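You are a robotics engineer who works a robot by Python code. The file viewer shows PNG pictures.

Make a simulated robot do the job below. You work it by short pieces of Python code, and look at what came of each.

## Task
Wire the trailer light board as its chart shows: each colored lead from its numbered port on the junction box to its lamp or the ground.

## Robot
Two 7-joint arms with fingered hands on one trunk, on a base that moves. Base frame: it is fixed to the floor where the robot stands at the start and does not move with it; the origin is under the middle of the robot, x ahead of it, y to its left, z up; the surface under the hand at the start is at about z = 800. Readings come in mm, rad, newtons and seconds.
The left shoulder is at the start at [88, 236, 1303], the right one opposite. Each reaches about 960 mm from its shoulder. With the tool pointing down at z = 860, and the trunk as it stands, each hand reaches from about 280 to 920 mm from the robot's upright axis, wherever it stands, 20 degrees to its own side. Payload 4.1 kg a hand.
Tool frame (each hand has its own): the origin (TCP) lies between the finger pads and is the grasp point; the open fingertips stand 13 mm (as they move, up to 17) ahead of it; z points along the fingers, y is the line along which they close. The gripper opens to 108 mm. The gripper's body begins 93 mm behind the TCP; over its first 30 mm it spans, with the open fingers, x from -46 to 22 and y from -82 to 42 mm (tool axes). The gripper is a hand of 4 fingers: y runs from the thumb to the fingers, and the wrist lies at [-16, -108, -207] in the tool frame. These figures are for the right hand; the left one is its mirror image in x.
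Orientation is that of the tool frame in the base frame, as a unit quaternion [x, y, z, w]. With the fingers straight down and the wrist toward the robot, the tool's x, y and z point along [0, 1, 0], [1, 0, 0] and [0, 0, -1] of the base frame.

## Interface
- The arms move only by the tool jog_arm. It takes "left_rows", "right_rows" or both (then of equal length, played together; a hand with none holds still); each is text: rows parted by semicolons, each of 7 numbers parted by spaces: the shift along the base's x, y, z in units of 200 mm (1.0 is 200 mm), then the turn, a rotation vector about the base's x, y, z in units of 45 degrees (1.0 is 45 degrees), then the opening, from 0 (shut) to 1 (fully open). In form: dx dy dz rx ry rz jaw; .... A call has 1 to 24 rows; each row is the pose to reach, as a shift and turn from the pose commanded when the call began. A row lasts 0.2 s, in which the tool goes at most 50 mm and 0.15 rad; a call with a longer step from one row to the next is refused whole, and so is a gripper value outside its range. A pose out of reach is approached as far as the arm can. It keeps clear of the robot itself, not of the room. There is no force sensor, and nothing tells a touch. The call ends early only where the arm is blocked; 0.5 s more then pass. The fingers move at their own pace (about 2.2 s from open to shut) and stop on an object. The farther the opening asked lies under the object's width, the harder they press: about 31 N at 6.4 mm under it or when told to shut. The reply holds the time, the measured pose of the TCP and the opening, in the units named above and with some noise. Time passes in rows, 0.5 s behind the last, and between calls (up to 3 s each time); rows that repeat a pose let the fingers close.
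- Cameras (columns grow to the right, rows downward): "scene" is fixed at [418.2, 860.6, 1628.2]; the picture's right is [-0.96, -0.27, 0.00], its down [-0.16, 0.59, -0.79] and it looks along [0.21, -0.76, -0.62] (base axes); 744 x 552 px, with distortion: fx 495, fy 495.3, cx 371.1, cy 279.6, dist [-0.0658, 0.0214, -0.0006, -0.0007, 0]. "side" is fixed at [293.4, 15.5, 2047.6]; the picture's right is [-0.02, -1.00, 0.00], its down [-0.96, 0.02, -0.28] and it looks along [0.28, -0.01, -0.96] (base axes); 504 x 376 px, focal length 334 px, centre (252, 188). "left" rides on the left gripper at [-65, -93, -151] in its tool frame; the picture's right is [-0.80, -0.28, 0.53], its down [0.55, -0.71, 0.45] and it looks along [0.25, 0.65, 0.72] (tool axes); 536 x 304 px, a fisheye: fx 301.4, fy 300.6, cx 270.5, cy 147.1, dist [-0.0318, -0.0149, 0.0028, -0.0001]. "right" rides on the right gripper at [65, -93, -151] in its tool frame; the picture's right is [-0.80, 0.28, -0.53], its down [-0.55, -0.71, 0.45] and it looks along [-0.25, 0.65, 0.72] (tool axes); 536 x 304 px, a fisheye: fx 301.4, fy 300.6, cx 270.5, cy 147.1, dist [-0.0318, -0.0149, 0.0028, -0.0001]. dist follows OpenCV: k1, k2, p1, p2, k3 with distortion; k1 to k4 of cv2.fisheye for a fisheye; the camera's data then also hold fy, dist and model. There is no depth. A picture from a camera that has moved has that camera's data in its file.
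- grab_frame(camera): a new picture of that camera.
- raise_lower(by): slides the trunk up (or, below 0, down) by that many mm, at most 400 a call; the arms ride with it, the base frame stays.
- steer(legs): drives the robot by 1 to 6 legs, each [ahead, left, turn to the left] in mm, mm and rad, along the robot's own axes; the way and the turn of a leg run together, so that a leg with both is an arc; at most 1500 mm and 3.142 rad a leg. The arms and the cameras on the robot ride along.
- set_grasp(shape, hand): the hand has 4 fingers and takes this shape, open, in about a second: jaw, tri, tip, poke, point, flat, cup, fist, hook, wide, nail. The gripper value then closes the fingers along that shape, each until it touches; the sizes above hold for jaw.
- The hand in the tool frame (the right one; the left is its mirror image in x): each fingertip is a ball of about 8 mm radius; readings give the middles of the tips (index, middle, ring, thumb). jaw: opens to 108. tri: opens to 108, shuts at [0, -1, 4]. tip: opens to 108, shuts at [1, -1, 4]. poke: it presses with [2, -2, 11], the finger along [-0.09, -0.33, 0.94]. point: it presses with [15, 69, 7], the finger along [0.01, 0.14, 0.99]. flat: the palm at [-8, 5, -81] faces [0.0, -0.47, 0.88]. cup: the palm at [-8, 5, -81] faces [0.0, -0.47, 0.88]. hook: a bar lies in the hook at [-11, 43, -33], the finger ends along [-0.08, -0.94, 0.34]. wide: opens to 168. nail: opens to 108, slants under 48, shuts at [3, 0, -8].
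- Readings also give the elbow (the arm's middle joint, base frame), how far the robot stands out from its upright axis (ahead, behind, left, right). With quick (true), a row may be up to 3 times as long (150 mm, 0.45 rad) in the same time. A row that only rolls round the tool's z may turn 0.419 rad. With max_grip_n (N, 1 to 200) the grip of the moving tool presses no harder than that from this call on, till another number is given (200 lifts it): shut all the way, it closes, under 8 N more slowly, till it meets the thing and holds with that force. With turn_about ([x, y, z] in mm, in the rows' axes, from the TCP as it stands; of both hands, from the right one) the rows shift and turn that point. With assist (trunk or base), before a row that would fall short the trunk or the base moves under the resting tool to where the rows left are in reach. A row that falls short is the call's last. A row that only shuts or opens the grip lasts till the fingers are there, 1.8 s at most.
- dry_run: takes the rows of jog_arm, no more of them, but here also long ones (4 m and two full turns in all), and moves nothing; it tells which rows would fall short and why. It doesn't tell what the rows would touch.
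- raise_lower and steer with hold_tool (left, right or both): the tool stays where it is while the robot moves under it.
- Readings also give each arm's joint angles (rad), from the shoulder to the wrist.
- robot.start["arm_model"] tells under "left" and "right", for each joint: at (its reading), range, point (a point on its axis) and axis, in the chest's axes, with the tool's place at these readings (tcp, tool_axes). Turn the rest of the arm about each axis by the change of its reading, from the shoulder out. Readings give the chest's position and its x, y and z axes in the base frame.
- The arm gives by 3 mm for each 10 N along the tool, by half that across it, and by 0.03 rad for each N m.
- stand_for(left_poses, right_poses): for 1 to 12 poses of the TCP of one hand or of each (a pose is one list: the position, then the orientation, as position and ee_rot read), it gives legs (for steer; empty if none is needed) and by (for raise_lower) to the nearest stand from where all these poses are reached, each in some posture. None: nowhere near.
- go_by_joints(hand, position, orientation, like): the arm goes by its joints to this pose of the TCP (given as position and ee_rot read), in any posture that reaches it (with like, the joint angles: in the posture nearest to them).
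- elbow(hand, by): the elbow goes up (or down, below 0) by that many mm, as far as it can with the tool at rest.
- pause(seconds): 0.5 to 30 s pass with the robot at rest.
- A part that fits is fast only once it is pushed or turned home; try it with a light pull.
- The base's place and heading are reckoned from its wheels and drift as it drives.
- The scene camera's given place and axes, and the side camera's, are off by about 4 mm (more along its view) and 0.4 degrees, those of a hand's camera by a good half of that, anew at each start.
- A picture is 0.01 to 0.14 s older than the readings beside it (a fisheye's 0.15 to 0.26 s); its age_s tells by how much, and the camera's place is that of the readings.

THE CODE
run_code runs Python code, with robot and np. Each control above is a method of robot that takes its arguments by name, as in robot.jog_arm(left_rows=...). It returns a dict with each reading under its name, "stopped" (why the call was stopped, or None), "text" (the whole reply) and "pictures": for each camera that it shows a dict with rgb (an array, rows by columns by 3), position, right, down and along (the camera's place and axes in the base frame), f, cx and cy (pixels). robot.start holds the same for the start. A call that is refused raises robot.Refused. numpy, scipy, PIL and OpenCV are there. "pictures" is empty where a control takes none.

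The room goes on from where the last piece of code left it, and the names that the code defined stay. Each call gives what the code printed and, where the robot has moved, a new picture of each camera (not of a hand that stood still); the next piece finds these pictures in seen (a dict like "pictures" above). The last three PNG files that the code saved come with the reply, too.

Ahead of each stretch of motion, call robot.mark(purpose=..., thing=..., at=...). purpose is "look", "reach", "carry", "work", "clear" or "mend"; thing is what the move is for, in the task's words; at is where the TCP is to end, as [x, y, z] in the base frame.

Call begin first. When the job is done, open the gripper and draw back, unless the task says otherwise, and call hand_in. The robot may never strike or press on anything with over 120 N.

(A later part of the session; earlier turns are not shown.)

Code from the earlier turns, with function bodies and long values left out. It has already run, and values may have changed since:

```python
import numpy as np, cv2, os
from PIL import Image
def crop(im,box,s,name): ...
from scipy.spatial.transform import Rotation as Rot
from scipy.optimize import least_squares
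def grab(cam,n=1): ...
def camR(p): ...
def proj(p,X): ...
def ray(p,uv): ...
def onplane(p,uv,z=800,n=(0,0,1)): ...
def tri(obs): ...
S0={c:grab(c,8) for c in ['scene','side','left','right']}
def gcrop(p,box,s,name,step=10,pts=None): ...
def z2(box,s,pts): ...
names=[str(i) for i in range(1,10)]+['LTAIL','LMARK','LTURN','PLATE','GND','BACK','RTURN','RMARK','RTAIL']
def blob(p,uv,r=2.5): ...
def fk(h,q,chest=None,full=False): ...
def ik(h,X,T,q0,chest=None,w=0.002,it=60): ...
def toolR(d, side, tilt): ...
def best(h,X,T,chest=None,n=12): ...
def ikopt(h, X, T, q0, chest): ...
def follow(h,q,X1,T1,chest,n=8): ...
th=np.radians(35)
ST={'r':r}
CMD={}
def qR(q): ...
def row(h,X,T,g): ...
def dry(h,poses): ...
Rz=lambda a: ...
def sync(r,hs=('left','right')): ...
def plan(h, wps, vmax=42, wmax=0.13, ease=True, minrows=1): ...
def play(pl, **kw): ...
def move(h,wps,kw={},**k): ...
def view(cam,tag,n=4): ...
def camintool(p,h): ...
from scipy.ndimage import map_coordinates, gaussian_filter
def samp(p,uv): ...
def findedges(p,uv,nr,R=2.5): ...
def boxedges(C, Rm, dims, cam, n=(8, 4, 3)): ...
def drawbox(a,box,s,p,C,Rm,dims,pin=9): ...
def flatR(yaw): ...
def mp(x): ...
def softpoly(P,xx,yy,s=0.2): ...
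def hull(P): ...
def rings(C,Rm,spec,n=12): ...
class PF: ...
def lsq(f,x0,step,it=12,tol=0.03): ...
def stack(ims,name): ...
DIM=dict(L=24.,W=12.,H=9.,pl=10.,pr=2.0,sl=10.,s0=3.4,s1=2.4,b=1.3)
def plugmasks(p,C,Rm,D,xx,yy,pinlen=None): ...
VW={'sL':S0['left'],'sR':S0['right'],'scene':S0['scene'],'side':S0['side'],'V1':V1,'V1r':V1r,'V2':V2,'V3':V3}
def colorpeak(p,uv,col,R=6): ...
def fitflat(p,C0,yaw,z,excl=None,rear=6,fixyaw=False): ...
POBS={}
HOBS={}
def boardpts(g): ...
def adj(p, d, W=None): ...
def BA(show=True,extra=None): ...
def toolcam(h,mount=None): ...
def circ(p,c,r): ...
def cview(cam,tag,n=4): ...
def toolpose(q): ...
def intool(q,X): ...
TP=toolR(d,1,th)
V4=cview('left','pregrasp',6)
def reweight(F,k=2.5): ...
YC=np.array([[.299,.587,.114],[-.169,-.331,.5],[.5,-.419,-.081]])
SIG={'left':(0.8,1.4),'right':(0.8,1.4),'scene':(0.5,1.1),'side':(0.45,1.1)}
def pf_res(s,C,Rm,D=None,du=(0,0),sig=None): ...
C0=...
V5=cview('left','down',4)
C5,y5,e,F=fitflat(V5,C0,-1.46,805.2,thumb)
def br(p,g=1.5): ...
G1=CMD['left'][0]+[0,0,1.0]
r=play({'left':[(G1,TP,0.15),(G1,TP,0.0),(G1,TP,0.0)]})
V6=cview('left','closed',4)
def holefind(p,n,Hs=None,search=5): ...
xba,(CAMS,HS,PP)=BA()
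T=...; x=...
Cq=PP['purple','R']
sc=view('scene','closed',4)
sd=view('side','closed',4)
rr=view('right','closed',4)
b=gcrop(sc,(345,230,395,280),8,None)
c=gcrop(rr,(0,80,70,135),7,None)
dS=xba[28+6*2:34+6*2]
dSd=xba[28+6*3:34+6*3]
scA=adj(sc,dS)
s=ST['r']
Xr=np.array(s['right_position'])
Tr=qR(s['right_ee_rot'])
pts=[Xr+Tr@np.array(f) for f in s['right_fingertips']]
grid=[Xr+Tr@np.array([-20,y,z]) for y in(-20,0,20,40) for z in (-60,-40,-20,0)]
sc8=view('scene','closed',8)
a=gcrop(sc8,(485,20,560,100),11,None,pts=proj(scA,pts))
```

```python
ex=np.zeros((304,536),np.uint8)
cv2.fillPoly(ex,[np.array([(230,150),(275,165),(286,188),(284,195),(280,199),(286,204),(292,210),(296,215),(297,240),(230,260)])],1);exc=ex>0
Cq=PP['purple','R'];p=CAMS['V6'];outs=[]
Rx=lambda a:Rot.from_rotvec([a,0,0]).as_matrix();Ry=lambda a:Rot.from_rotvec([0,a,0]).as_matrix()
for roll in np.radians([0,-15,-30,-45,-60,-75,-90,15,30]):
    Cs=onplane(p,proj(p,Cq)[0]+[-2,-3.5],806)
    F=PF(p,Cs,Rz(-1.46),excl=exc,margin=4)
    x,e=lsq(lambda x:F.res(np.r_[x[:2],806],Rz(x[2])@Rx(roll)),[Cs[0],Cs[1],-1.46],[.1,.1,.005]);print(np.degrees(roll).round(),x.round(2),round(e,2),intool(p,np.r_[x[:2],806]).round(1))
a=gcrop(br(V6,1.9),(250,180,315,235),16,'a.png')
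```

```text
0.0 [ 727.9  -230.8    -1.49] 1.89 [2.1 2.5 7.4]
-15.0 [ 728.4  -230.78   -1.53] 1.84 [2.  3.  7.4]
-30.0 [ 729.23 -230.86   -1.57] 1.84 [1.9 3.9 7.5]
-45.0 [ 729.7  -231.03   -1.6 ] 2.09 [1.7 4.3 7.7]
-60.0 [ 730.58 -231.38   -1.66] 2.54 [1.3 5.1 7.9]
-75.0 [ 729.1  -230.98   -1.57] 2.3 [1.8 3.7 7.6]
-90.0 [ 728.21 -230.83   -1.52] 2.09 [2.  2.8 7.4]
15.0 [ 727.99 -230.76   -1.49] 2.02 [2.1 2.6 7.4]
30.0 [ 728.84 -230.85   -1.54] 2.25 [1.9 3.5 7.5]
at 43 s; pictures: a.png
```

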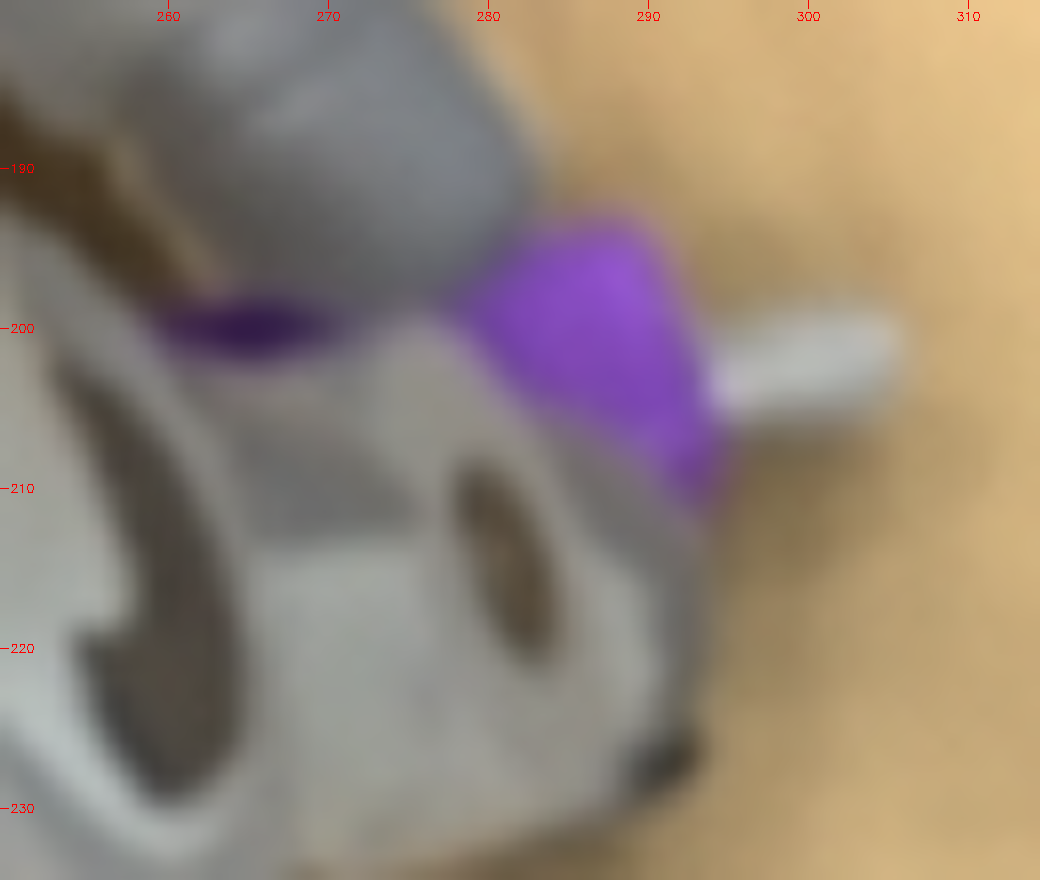

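```python
robot.mark(purpose="carry",thing="purple lead's plug",at=[751,107,842])
r=move('left',[(CMD['left'][0]+[0,0,14],TP,0)],vmax=7)
V7=cview('left','lift',4)
x,T=toolpose(V7);print((x-CMD['left'][0]).round(1),Rot.from_matrix(T@TP.T).as_rotvec().round(4),r['left_fingertips'])
gcrop(br(V7,1.6),(230,160,330,255),10,'a.png');
```

```text
left t 44.1 at [723.4, -226.3, 824.9] err [-0.7  0.3  0.8] [0.005 0.    0.005] w 5.1 elbow [453.7, 196.3, 1011.6] q [0.586, 0.431, -0.904, 1.374, -0.04, -0.939, 2.002] chest z 1293.3
[ 1.1 -0.3 -0.5] [0.0015 0.0005 0.0045] [[-2.5, 9.4, 3.9], [9.1, -1.9, -65.2], [26.7, -4.4, -71.6], [0.4, -12.8, 4.9]]
at 45 s; pictures: scene, left, side, a.png
```

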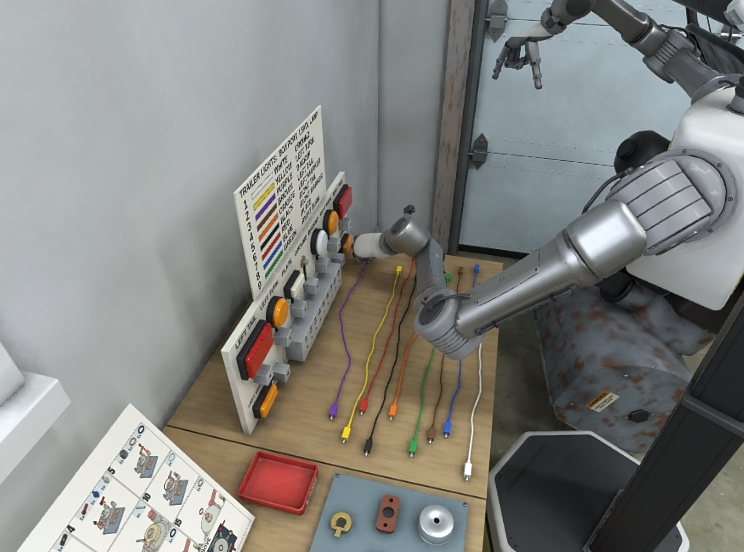

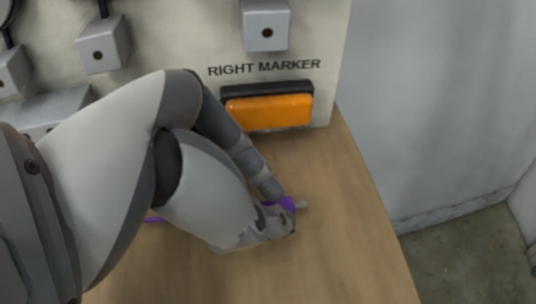

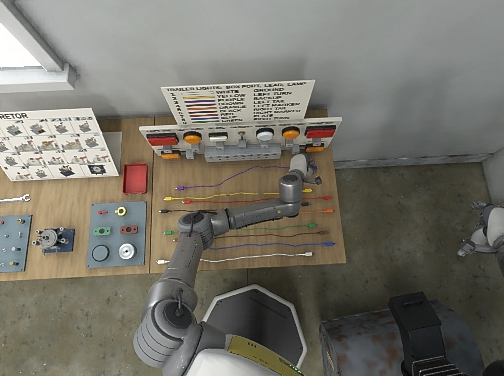

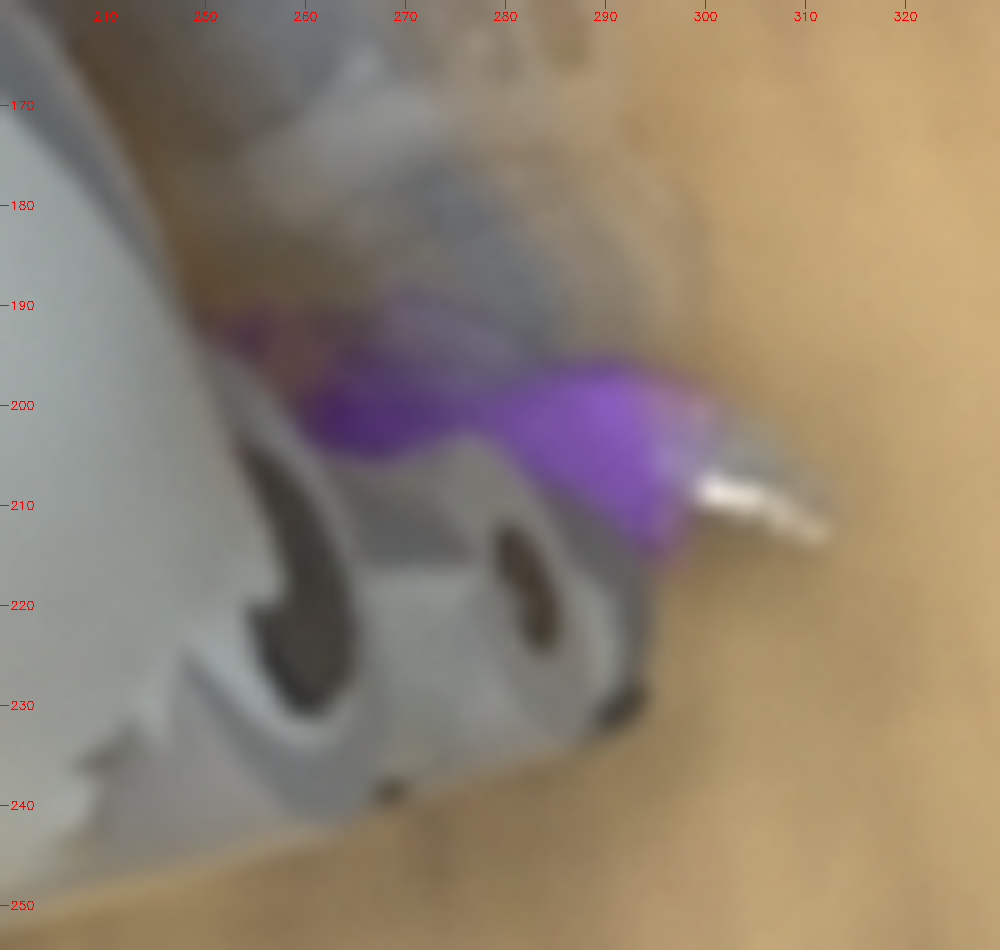

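```python
fr=[grab('left',1) for i in range(4)]
ims=[gcrop(br(f,1.6),(230,150,330,250),5,None) for f in fr]
s0=gcrop(np.clip(seen['left']['rgb']*1.6,0,255).astype(np.uint8),(230,150,330,250),5,None)
Image.fromarray(np.vstack([np.hstack([s0,ims[0],ims[1]]),np.hstack([ims[2],ims[3],ims[3]*0])])).save('a.png')
sc=grab('scene',2);sd=grab('side',2);rr=grab('right',2)
stack([np.hstack([gcrop(sc,(320,230,400,310),6,None),gcrop(rr,(0,70,80,150),6,None)]),gcrop(sd,(165,140,335,205),6,None)],'b.png')
```

```text
at 50 s; pictures: a.png, b.png
```

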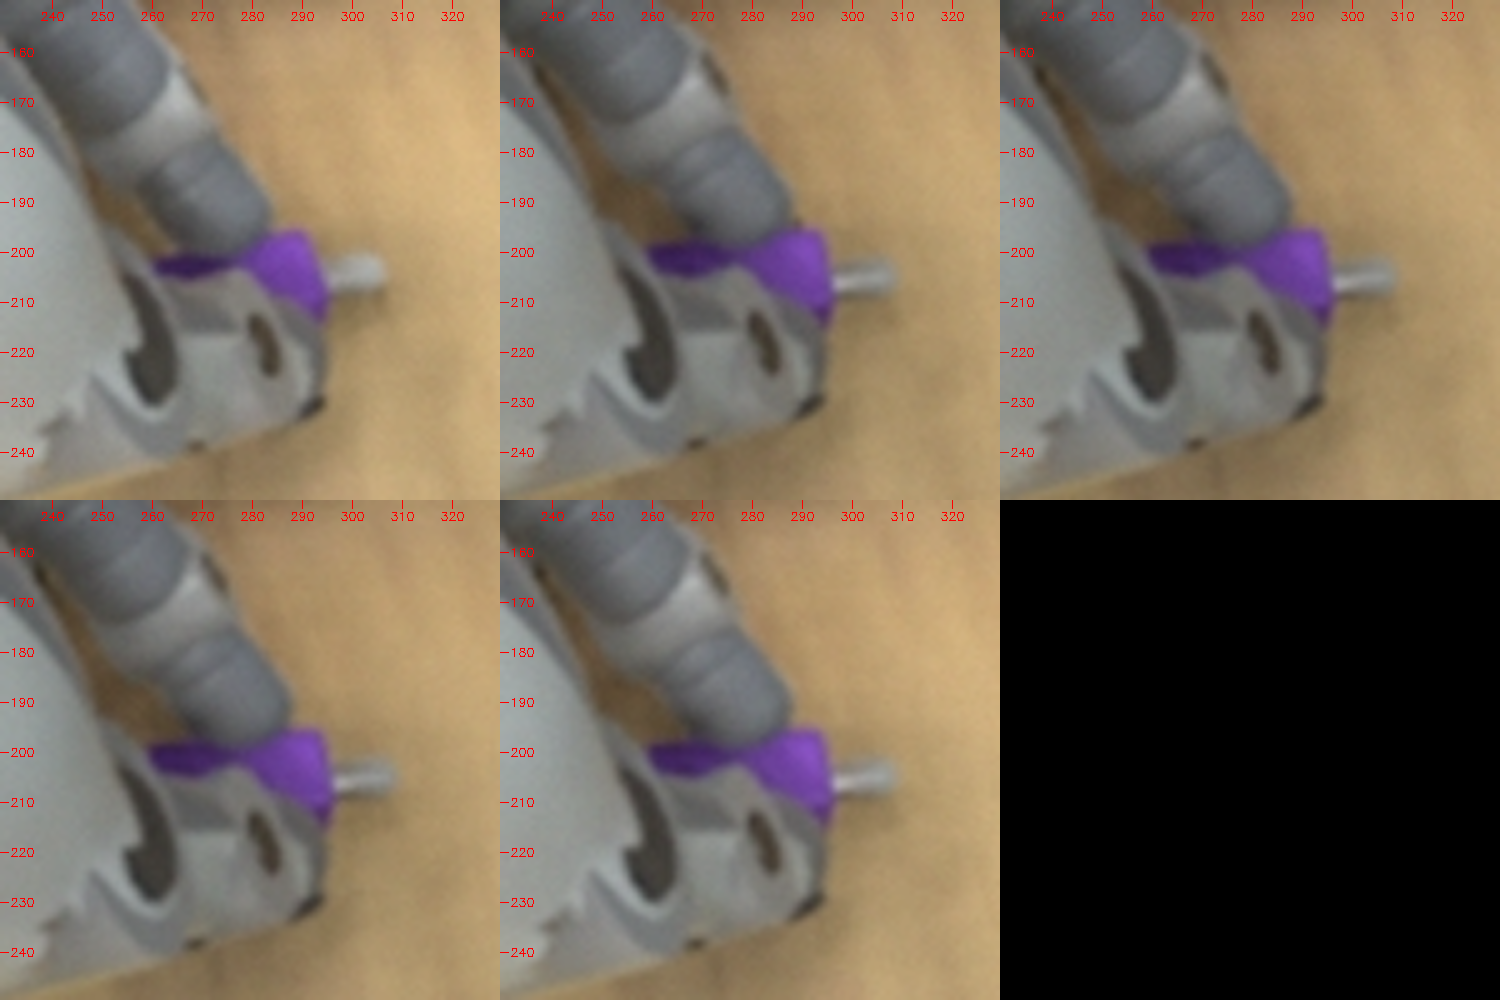

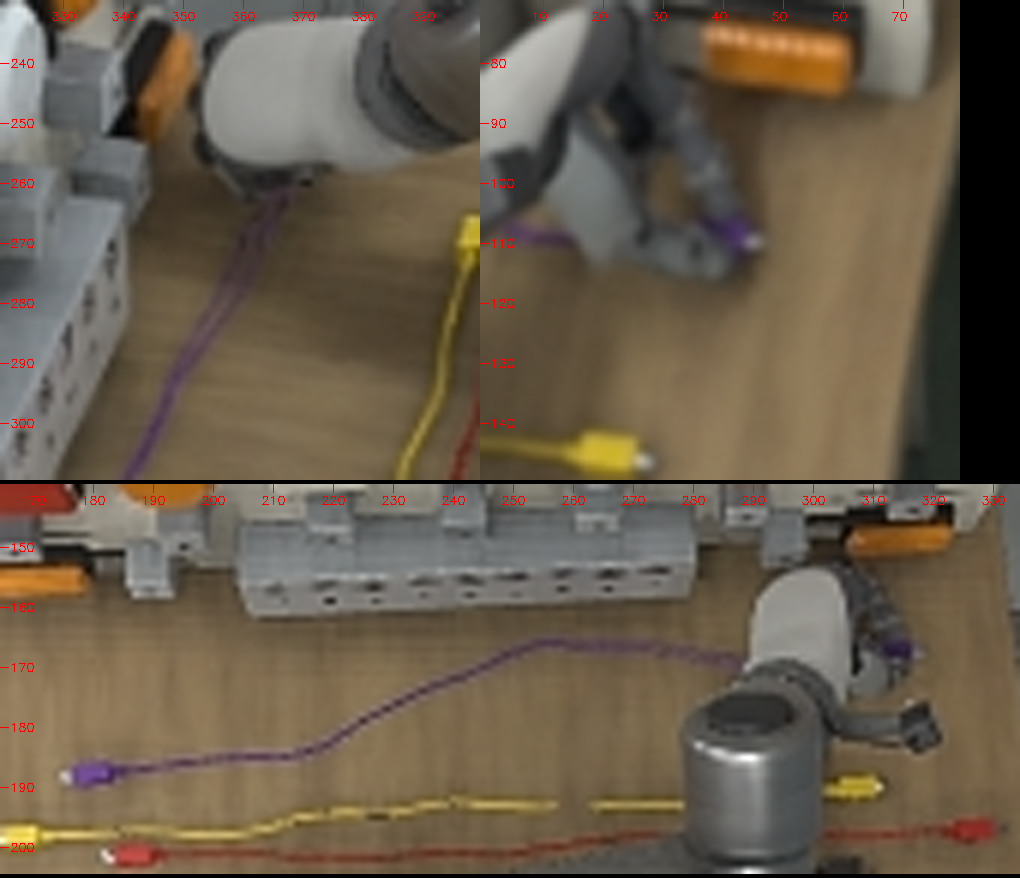

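```python
def film(cam,n,box,s=3,g=1.6,per=6):
    fr=[grab(cam,1) for i in range(n)];ims=[gcrop(br(f,g),box,s,None,0) for f in fr]
    while len(ims)%per: ims.append(ims[0]*0)
    return fr,np.vstack([np.hstack(ims[i:i+per]) for i in range(0,len(ims),per)])
fr,a=film('left',18,(240,160,320,240));Image.fromarray(a).save('a.png')
print([f['raw']['taken'] for f in fr[:2]],fr[0]['raw']['text'])
```

```text
['', ''] taken
at 56 s; pictures: a.png
```

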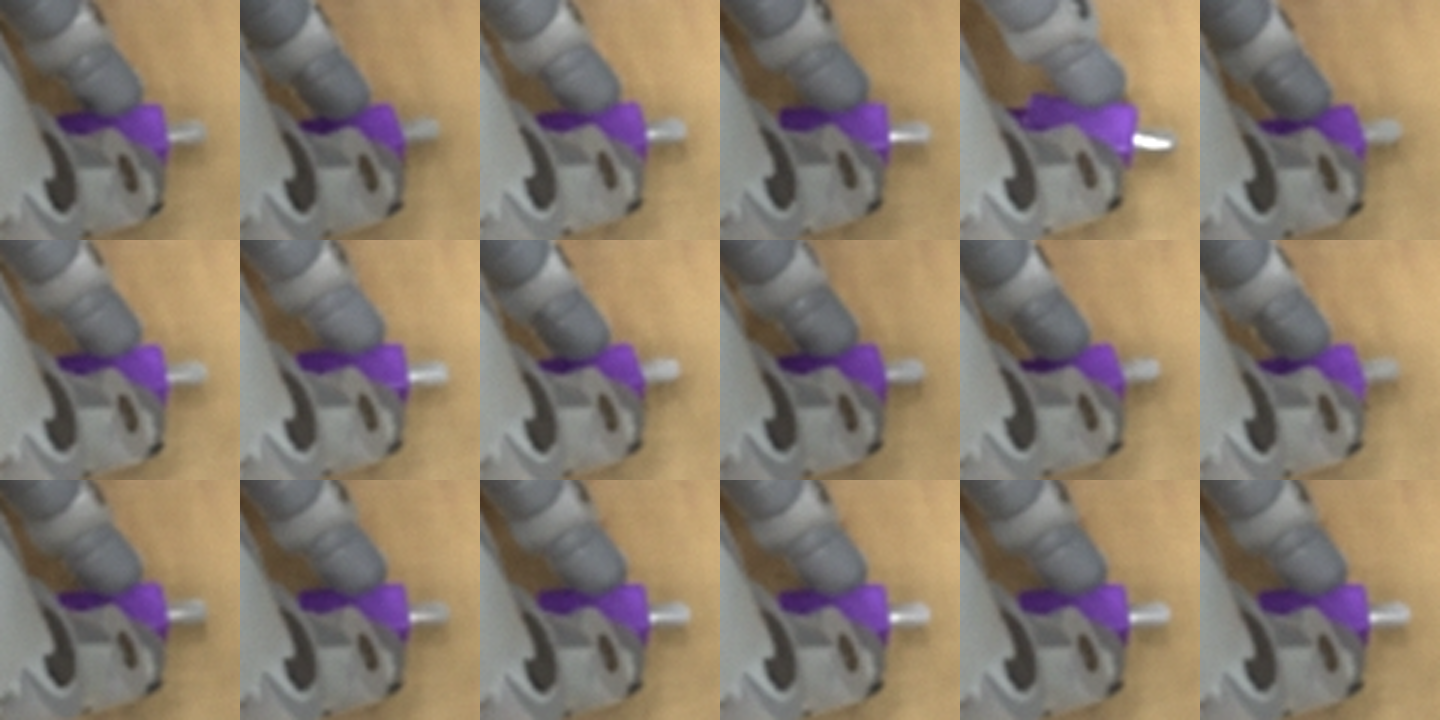

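```python
r=move('left',[(CMD['left'][0]+[0,0,4],TP,0)],kw=dict(max_grip_n=12))
print(r['left_fingertips'])
fr,a=film('left',18,(240,160,320,240));Image.fromarray(a).save('a.png')
```

```text
left t 59.0 at [724.8, -226.9, 829.0] err [ 0.7 -0.3  0.9] [0.005 0.    0.005] w 4.6 elbow [453.8, 194.1, 1011.9] q [0.588, 0.433, -0.901, 1.384, -0.035, -0.949, 1.997] chest z 1293.4
[[-0.8, 10.9, 6.0], [9.3, -2.6, -63.6], [27.2, -4.5, -70.4], [0.3, -12.2, 2.6]]
at 64 s; pictures: scene, left, side, a.png
```

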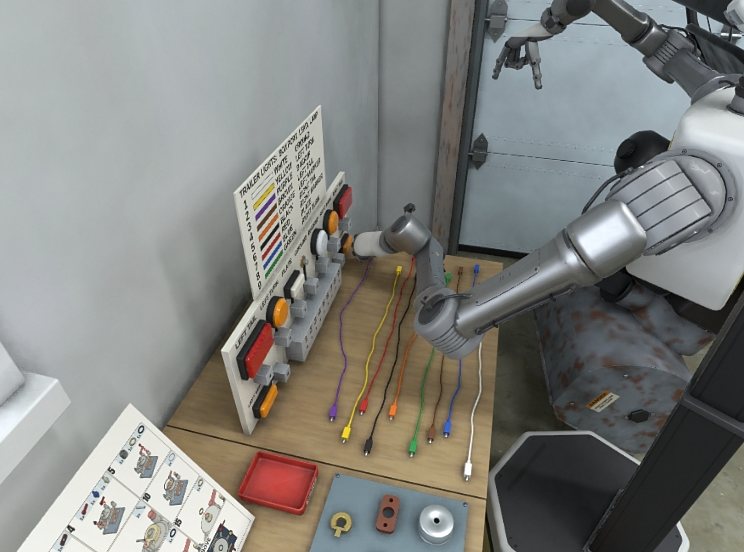

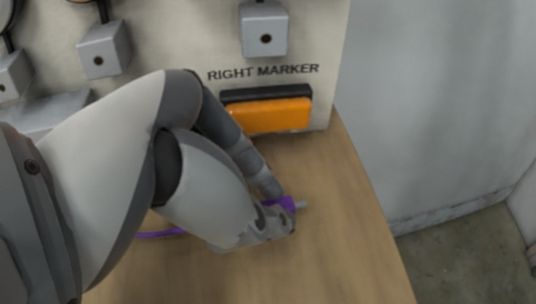

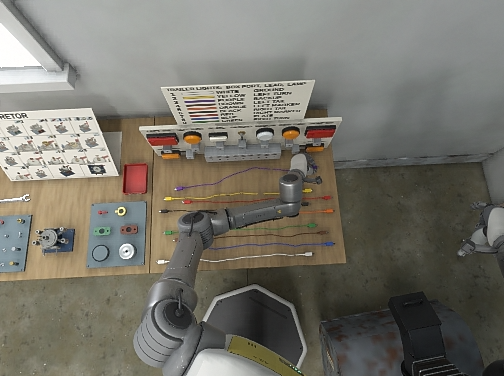

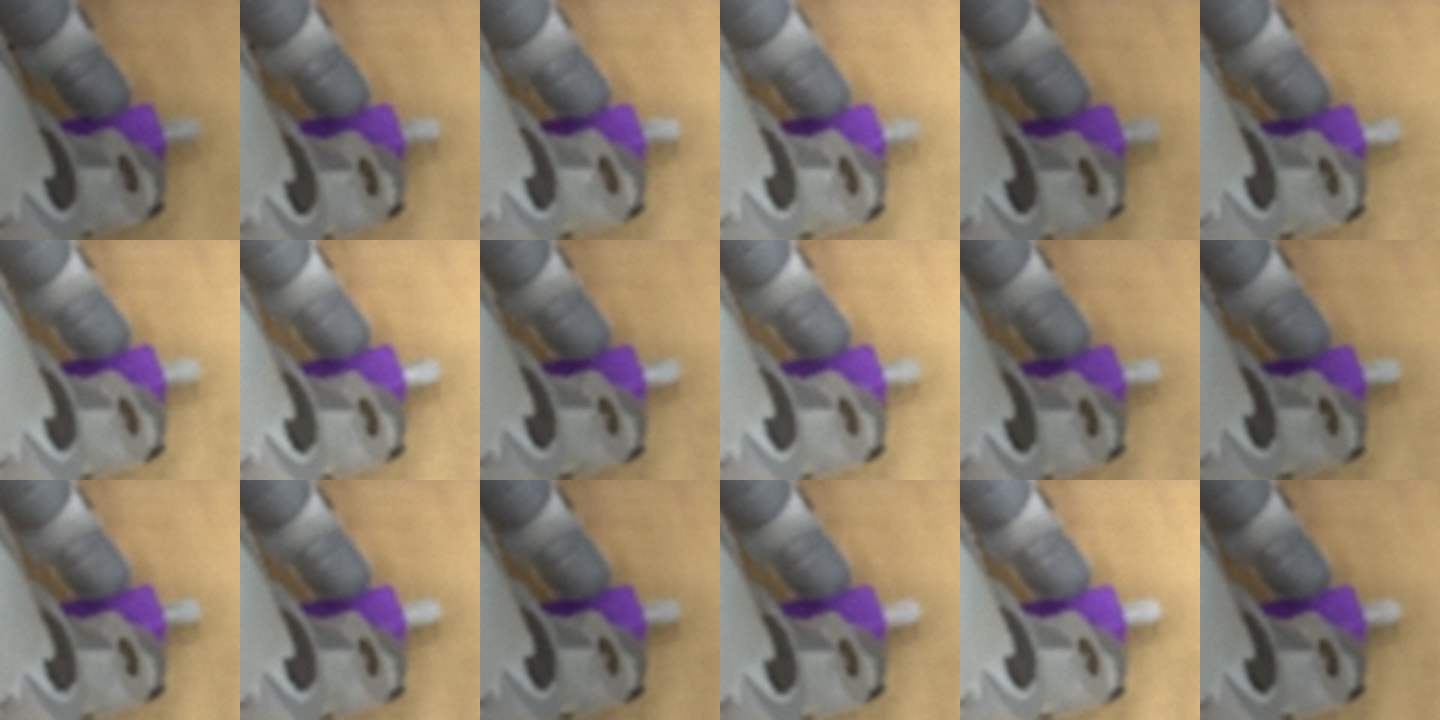

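```python
V8=cview('left','held',6)
psi=xba[18];nB=Rz(psi)[:,0];lB=Rz(psi)[:,1];UP=np.array([0,0,1.])
TI=toolR(nB,1,th)
tip_t=np.array([2.1,2.0,7.4])+21.6*np.array([-np.cos(th),0,np.sin(th)])
Xpre=HS['3']-20*nB-TI@tip_t;print(Xpre)
robot.mark(purpose="carry",thing="purple lead's plug to port 3",at=[float(v) for v in Xpre+30*nB])
Tm=lambda a:toolR(Rz(a)[:,0],1,th)
pl=plan('left',[((705,-190,885),Tm(-1.25),0),((680,-40,905),Tm(-0.6),0),((685,85,870),Tm(-0.05),0),(Xpre,TI,0)],vmax=30,wmax=0.11)
print(len(pl),robot.dry_run(left_rows=';'.join(row('left',*p) for p in pl[:24]))['text'])
r=play({'left':pl})
V9=cview('left','pre3',6);S9=view('scene','pre3',8)
gcrop(br(V9,1.3),(200,110,400,290),6,'a.png');gcrop(S9,(290,280,350,360),12,'b.png');
```

```text
[720.22566146 101.53949663 843.42905863]
16 every row is in reach
left fingertips at the last pose, as now bent (base frame): [[723.0, 113.0, 841.0], [677.0, 98.0, 890.0], [658.0, 95.0, 886.0], [722.0, 90.0, 841.0]]
left t 70.7 at [720.2, 101.5, 846.2] err [-0.  -0.   2.8] [-0.003  0.001  0.002] w 4.6 elbow [342.0, 207.3, 939.9] q [0.274, 0.227, -0.302, 1.539, -0.564, -1.862, 2.491] chest z 1293.0
at 74 s; pictures: scene, left, side, a.png, b.png
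```

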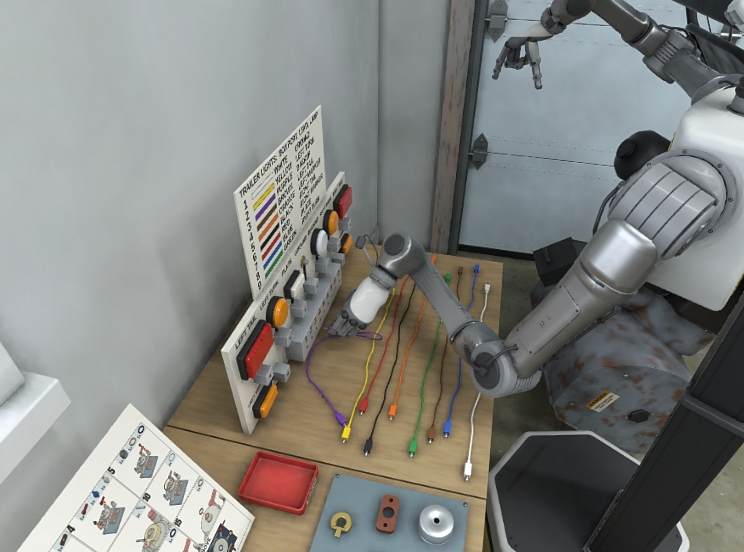

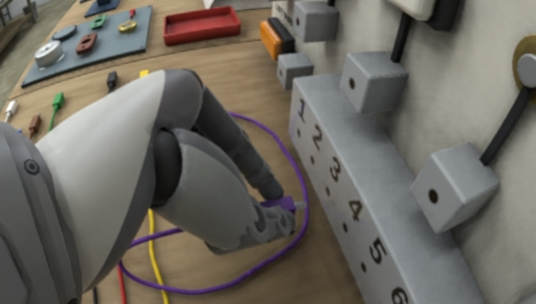

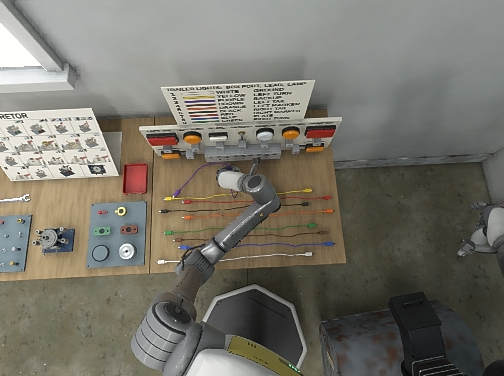

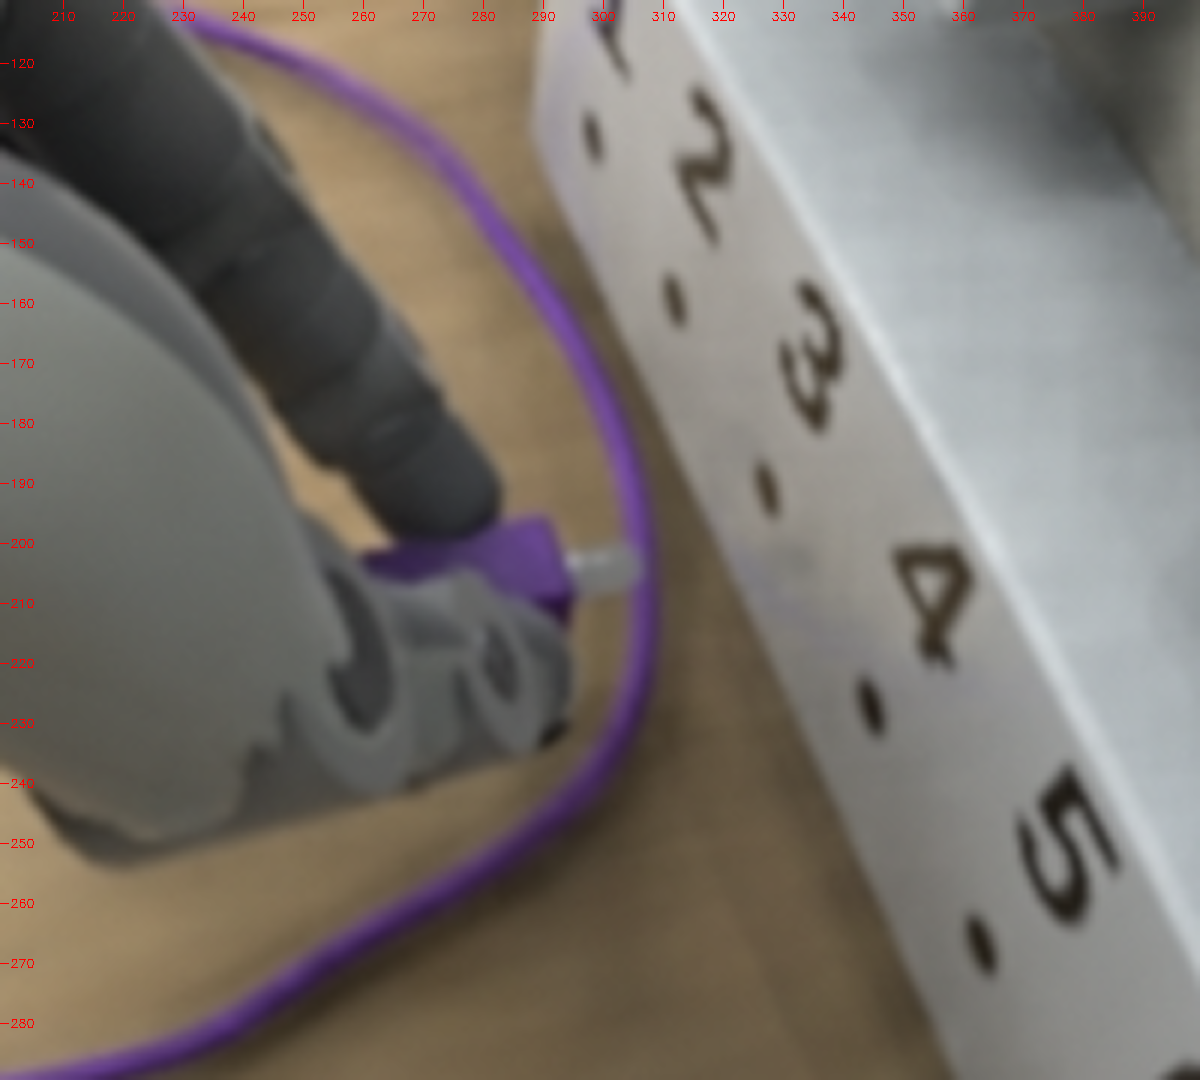

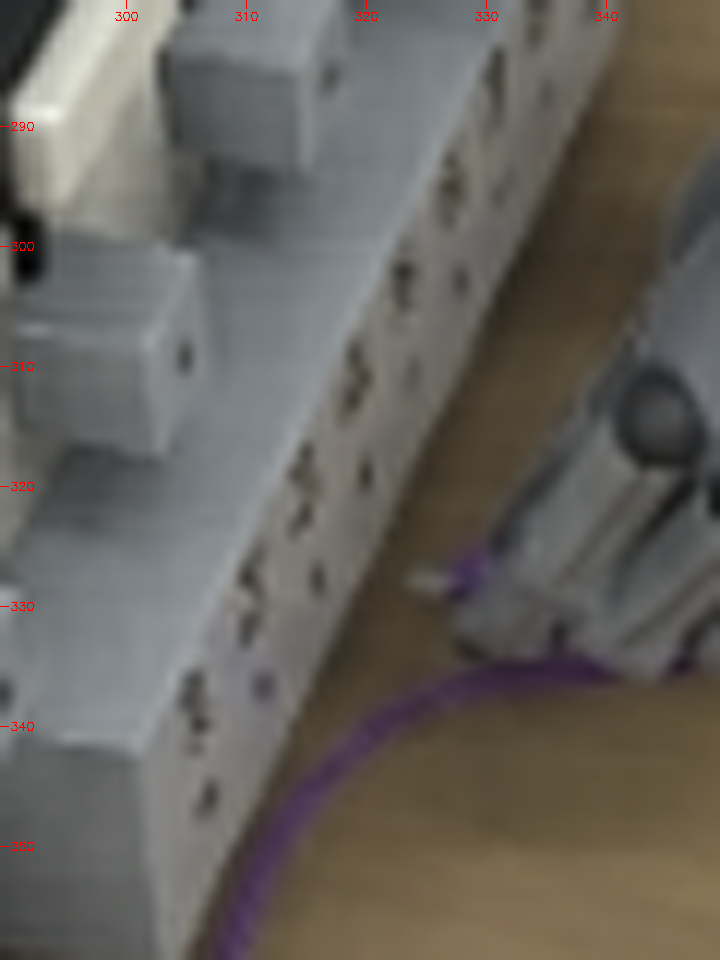

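```python
def holefit(p,n,uv0=None,Hs=None,rad=2.6):
    # fit a blurred dark disc on the board's face; returns image centre, contrast, rms
    X=(Hs or HS)[n];ring=proj(p,[X+rad*(lB*np.cos(t)+UP*np.sin(t)) for t in np.arange(16)*np.pi/8]);c=proj(p,X)[0];ring=ring-c
    if uv0 is None: uv0=c
    g=p['frgb']@YC[0];ss=3;ex=np.abs(ring).max(0)+4.5
    x0,y0=np.maximum(np.floor(uv0-ex).astype(int),0);x1,y1=np.minimum(np.ceil(uv0+ex).astype(int)+1,g.shape[::-1])
    yy,xx=np.mgrid[y0:y1,x0:x1];m=softpoly(ring+uv0,xx,yy,3.0 if p['cam']!='scene' else 1.8)>0;Z=g[y0:y1,x0:x1][m]
    Y,Xx=np.meshgrid(y0-.5+(np.arange((y1-y0)*ss)+.5)/ss,x0-.5+(np.arange((x1-x0)*ss)+.5)/ss,indexing='ij');info={}
    def f(u):
        b=cv2.resize(cv2.GaussianBlur(softpoly(ring+u,Xx,Y,1/6).astype(np.float32),(0,0),SIG[p['cam']][0]*ss),m.shape[::-1],interpolation=cv2.INTER_AREA)[m]
        A=np.c_[b,np.ones(len(b)),xx[m]-uv0[0],yy[m]-uv0[1]];k=np.linalg.lstsq(A,Z,rcond=None)[0];info['c']=-k[0]/k[1];info['bg']=k[1];return A@k-Z
    u,e=lsq(f,uv0,[.15,.15]);return u,info['c'],e/info['bg']
def handmask(p):
    m=np.zeros((304,536),np.uint8)
    P=np.array([(0,115),(70,100),(160,62),(205,66),(250,122),(290,180),(300,215),(298,240),(215,260),(150,215),(90,304),(0,304)])
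    if p['cam']=='right': P=np.c_[540-P[:,0],P[:,1]]
    cv2.fillPoly(m,[P],1);return m>0
def register(p,skip=(),show=True,sp=(1.2,.003),search=4):
    hm=handmask(p);obs={}
    for n in names:
        if n in skip: continue
        uv=proj(p,HS[n])[0]
        v=p['position']-HS[n];graz=-(v@nB)/np.linalg.norm(v)
        if not(8<uv[0]<528 and 8<uv[1]<296) or hm[int(uv[1]),int(uv[0])] or graz<0.08 or v@(-nB)<0: continue
        u0=holefind(p,n,search=search)
        if u0 is None or np.linalg.norm(u0-uv)>search+2: continue
        u,c,e=holefit(p,n,u0)
        if c>0.35 and e<0.06 and np.linalg.norm(u-uv)<search+2: obs[n]=(u,c,e)
    ns=list(obs)
    def f(d):
        q=adj(p,d);return np.r_[d/np.repeat(sp,3),((proj(q,[HS[n] for n in ns])-[obs[n][0] for n in ns])/.2).ravel() if ns else []]
    o=least_squares(f,np.zeros(6),loss='cauchy',f_scale=2.5,x_scale=[1,1,1,.003,.003,.003]);q=adj(p,o.x);q['obs']=obs;q['cov']=np.linalg.inv(o.jac.T@o.jac)
    if show: print('reg',o.x[:3].round(1),(o.x[3:]*1e3).round(1),{n:(proj(q,HS[n])[0]-obs[n][0]).round(1).tolist() for n in ns})
    return q
Q9=register(V9)
S9a=adj(S9,dS)
for n in names[:12]:
    u,c,e=holefit(S9a,n);print(n,(u-proj(S9a,HS[n])[0]).round(2),round(c,2),round(e,3))
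def B(X,n): return (Rz(psi).T@(np.array(X)-HS[n])).round(2)
X,e=tri([(Q9,np.array([306.8,203.7])),(S9a,np.array([323.2,327.8]))]);print('tip',B(X,'3'),e,intool(Q9,X).round(1))
X,e=tri([(Q9,np.array([293.5,204.8])),(S9a,np.array([327,328.2]))]);print('base',B(X,'3'),e,intool(Q9,X).round(1))
```

```text
reg [ 3.7  1.3 -0.1] [-1.8  2.5  0.3] {'1': [0.0, 0.0]}
1 [-0.   -0.17] 1.33 0.043
2 [ 0.07 -0.13] 1.22 0.017
3 [ 0.22 -0.08] 1.24 0.038
4 [ 0.02 -0.14] 1.4 0.054
5 [-0.04 -0.23] 0.74 0.023
6 [0.09 0.01] 1.2 0.021
7 [-0.32  0.51] 0.8 0.032
8 [ 0.06 -0.5 ] 0.84 0.02
9 [ 0.29 -0.42] 1.18 0.022
LTAIL [-0.12  0.11] 1.36 0.064
LMARK [ 0.19 -0.1 ] 1.41 0.087
LTURN [-0.07  0.05] 1.11 0.031
tip [-16.84  -4.88  -0.52] [array([ 0.6, -0.3]), array([0.2, 0.1])] [-15.3  -0.2  21.5]
base [-26.29  -4.13   1.17] [array([ 0.6, -0.3]), array([0.2, 0.1])] [-8.5  0.6 14.6]
at 74 s; pictures: none, as the robot has not moved
```

```python
def register(p,skip=(),show=True,sp=(1.5,.003),search=9):
    hm=handmask(p);cand=[]
    for n in names:
        if n in skip: continue
        uv=proj(p,HS[n])[0];v=p['position']-HS[n];graz=-(v@nB)/np.linalg.norm(v)
        if not(8<uv[0]<528 and 8<uv[1]<296) or hm[int(uv[1]),int(uv[0])] or graz<0.08: continue
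        cand.append(n)
    g=p['frgb']@YC[0];dog=np.clip((gaussian_filter(g,5)-gaussian_filter(g,1.3))/gaussian_filter(g,5),-.1,.45)
    U=proj(p,[HS[n] for n in cand]);sh=[(a,b) for a in np.arange(-search,search+.1,.5) for b in np.arange(-search,search+.1,.5)]
    sc=[map_coordinates(dog,[U[:,1]+b,U[:,0]+a],order=1,mode='nearest').sum()-0.001*(a*a+b*b) for a,b in sh];du=np.array(sh[int(np.argmax(sc))])
    U=U+du;q=p
    for rep in range(2):
        obs={}
        for n,uv in zip(cand,U):
            if not(5<uv[0]<531 and 5<uv[1]<299): continue
            u,c,e=holefit(p,n,uv)
            if c>0.4 and e<0.09 and np.linalg.norm(u-uv)<(4,2)[rep]: obs[n]=(u,c,e)
        ns=list(obs)
        def f(d):
            q=adj(p,d);return np.r_[d/np.repeat(sp,3),((proj(q,[HS[n] for n in ns])-[obs[n][0] for n in ns])/.2).ravel() if ns else []]
        o=least_squares(f,np.zeros(6),x_scale=[1,1,1,.003,.003,.003]);o=least_squares(f,o.x,loss='cauchy',f_scale=3,x_scale=[1,1,1,.003,.003,.003]);q=adj(p,o.x);U=proj(q,[HS[n] for n in cand])
    q['obs']=obs;q['cov']=np.linalg.inv(o.jac.T@o.jac);q['d']=o.x
    if show: print('reg',o.x[:3].round(1),(o.x[3:]*1e3).round(1),{n:(proj(q,HS[n])[0]-obs[n][0]).round(1).tolist() for n in ns},'sd',np.sqrt(np.diag(q['cov']))[:3].round(2))
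    return q
Q9=register(V9)
VW['V9']=V9['orig']
for n,o in Q9['obs'].items(): HOBS['V9',n]=o[0]
S9s=view('scene','pre3',8)
for n in names:
    u,c,e=holefit(adj(S0['scene'],dS),n)
    if np.linalg.norm(u-proj(S9a,HS[n])[0])<0.8: HOBS['scene',n]=u
for v in ('V2','V3','V4','V5','V6','sL','sR','V1','V1r'):
    for (a,n),uv in list(HOBS.items()):
        if a==v and (a,n)!=('V3','RTURN'):
            u,c,e=holefit(CAMS[v],n,uv)
            if np.linalg.norm(u-uv)<0.6: HOBS[a,n]=u
xba,(CAMS,HS,PP)=BA()
MOUNT={'left':xba[:6].copy(),'right':xba[6:12].copy()};dS=xba[40:46];dSd=xba[46:52];psi=xba[18];nB=Rz(psi)[:,0];lB=Rz(psi)[:,1]
S9a=adj(S9,dS);Q9=CAMS['V9']
X,e=tri([(Q9,np.array([306.8,203.7])),(S9a,np.array([323.2,327.8]))]);print('tip',B(X,'3'),e,intool(Q9,X).round(1))
X,e=tri([(Q9,np.array([293.5,204.8])),(S9a,np.array([327,328.2]))]);print('base',B(X,'3'),e,intool(Q9,X).round(1))
x,T=toolpose(Q9);print((x-CMD['left'][0]).round(1),Rot.from_matrix(T@TI.T).as_rotvec().round(4))
```

```text
reg [ 3.5  1.3 -1.4] [-0.7  2.3  0.5] {'1': [0.2, 0.4], '2': [0.1, 0.3], '3': [0.1, 0.2], '4': [-0.1, -0.1], '5': [-0.1, -0.1], 'LMARK': [-0.2, -0.5], 'LTURN': [0.2, 0.0], 'PLATE': [-0.1, -0.2]} sd [0.35 0.41 0.22]
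sL [0.2 0.3 0.3] [ 0.4 -0.  -0.6] rms 0.12 0.13
sR [0.1 0.2 0.1] [ 0.9 -0.6  1.1] rms 0.12 0.14
scene [-2.2 -0.2 -1.3] [-4.5 -0.2 -3.3] rms 0.2 0.14
side [ 0.5  1.3 -2.6] [ 1.5 -3.9  0.2] rms - 0.14
V1 [ 0.4 -0.1  0.1] [-0.4  0.6 -1.9] rms 0.12 0.22
V1r [0.4 0.1 0. ] [ 0.2  1.3 -0.7] rms 0.22 0.29
V2 [ 0.4 -0.  -0.4] [-0.   0.4  0.6] rms 0.09 0.08
V3 [-0.4  0.3  0.4] [ 0.6 -0.9 -0.7] rms 0.1 0.13
V4 [ 0.1  0.5 -0.6] [-0.7  0.6 -0.1] rms 0.11 0.1
V5 [-0.2 -0.7 -0.5] [-0.3  0.1  1.1] rms 0.09 0.1
V6 [-1.1 -0.1  0.3] [ 0.  -0.4 -0.5] rms 0.04 -
V9 [ 0.8  0.1 -0.2] [-0.3  0.6  1. ] rms 0.07 -
mountL [ 8.5880e-01  1.5520e+00 -3.7025e+00 -2.5000e-03  4.7000e-03 -4.2000e-03] mountR [2.4551e+00 1.0080e+00 6.9940e-01 4.8000e-03 2.8000e-03 1.5000e-03] W [-1.7312e+00 -1.4638e+00  1.0000e-04]
board [7.63248e+02 4.45610e+01 8.37893e+02 2.90000e-02] [0.939 0.836 1.91  0.002] geo [ 30.01 275.15 205.33 171.87  82.02  73.85   2.03  12.21] plug z 806.19 2.04
tip [-16.78  -4.87  -0.77] [array([ 0.6, -0.3]), array([0.2, 0.1])] [-15.8  -2.3  21.1]
base [-26.24  -4.12   0.93] [array([ 0.6, -0.3]), array([0.2, 0.1])] [-9.  -1.6 14.2]
[-0.4 -0.7  1.9] [-0.0014 -0.0003  0.001 ]
at 78 s; pictures: none, as the robot has not moved
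```

```python
ex=np.zeros((304,536),np.uint8)
cv2.fillPoly(ex,[np.array([(230,150),(275,165),(286,188),(284,197),(279,202),(283,205),(289,208),(294,213),(297,218),(297,240),(230,260)])],1);excL=ex>0
exm=excL.copy();exm[:,306:]=True
exs=np.ones((552,744),bool);exs[323:332,320:329]=False;exs[325:329,329:330]=False;exs[330:332,327:330]=True
RB=Rz(psi)
def pose6(x,n): 
    # x: pin tip in board axes from hole n, yaw, pitch(down +), roll
    Rm=RB@Rz(x[3])@Ry(x[4])@Rx(x[5]);return HS[n]+RB@x[:3]-Rm[:,0]*(12+DIM['pl']),Rm
x0=np.array([-16.8,-4.9,-.8,-.05,.1,0]);C_,R_=pose6(x0,'3')
Fa=PF(Q9,C_,R_,excl=exm,margin=4);Fb=PF(S9a,C_,R_,excl=exs,margin=3)
for pr in (0.0,0.15):
    x,e=lsq(lambda x:np.r_[Fa.res(*pose6(x,'3')),Fb.res(*pose6(x,'3')),(x[5])/.03,(x[4]-pr)/.1],x0,[.1,.1,.1,.01,.01,.02],it=25);print(x.round(3),e)
stack([Fa.show(10),Fb.show(16)],'a.png')
bx=(255,180,335,225);a=gcrop(br(V9,1.5),bx,14,None);drawbox(a,bx,14,Q9,*pose6(x,'3'),(24,12,9),9.6)
for u,v in proj(Q9,[HS['3']+RB@np.array([t,-4.5,0]) for t in np.arange(-40,1,4)]): cv2.circle(a,(int((u-bx[0]+.5)*14),int((v-bx[1]+.5)*14)),2,(255,0,0),-1)
bx=(310,316,338,338);b=gcrop(br(S9,1.6),bx,30,None);drawbox(b,bx,30,S9a,*pose6(x,'3'),(24,12,9),9.6)
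for u,v in proj(S9a,[HS['3']+RB@np.array([t,-4.5,0]) for t in np.arange(-40,1,4)]): cv2.circle(b,(int((u-bx[0]+.5)*30),int((v-bx[1]+.5)*30)),2,(255,0,0),-1)
stack([a,b],'b.png')
```

```text
[-17.542  -4.643  -1.226  -0.065   0.109  -0.124] 2.072468630970337
[-17.542  -4.642  -1.228  -0.065   0.109  -0.124] 2.0723084382986503
at 78 s; pictures: a.png, b.png
```

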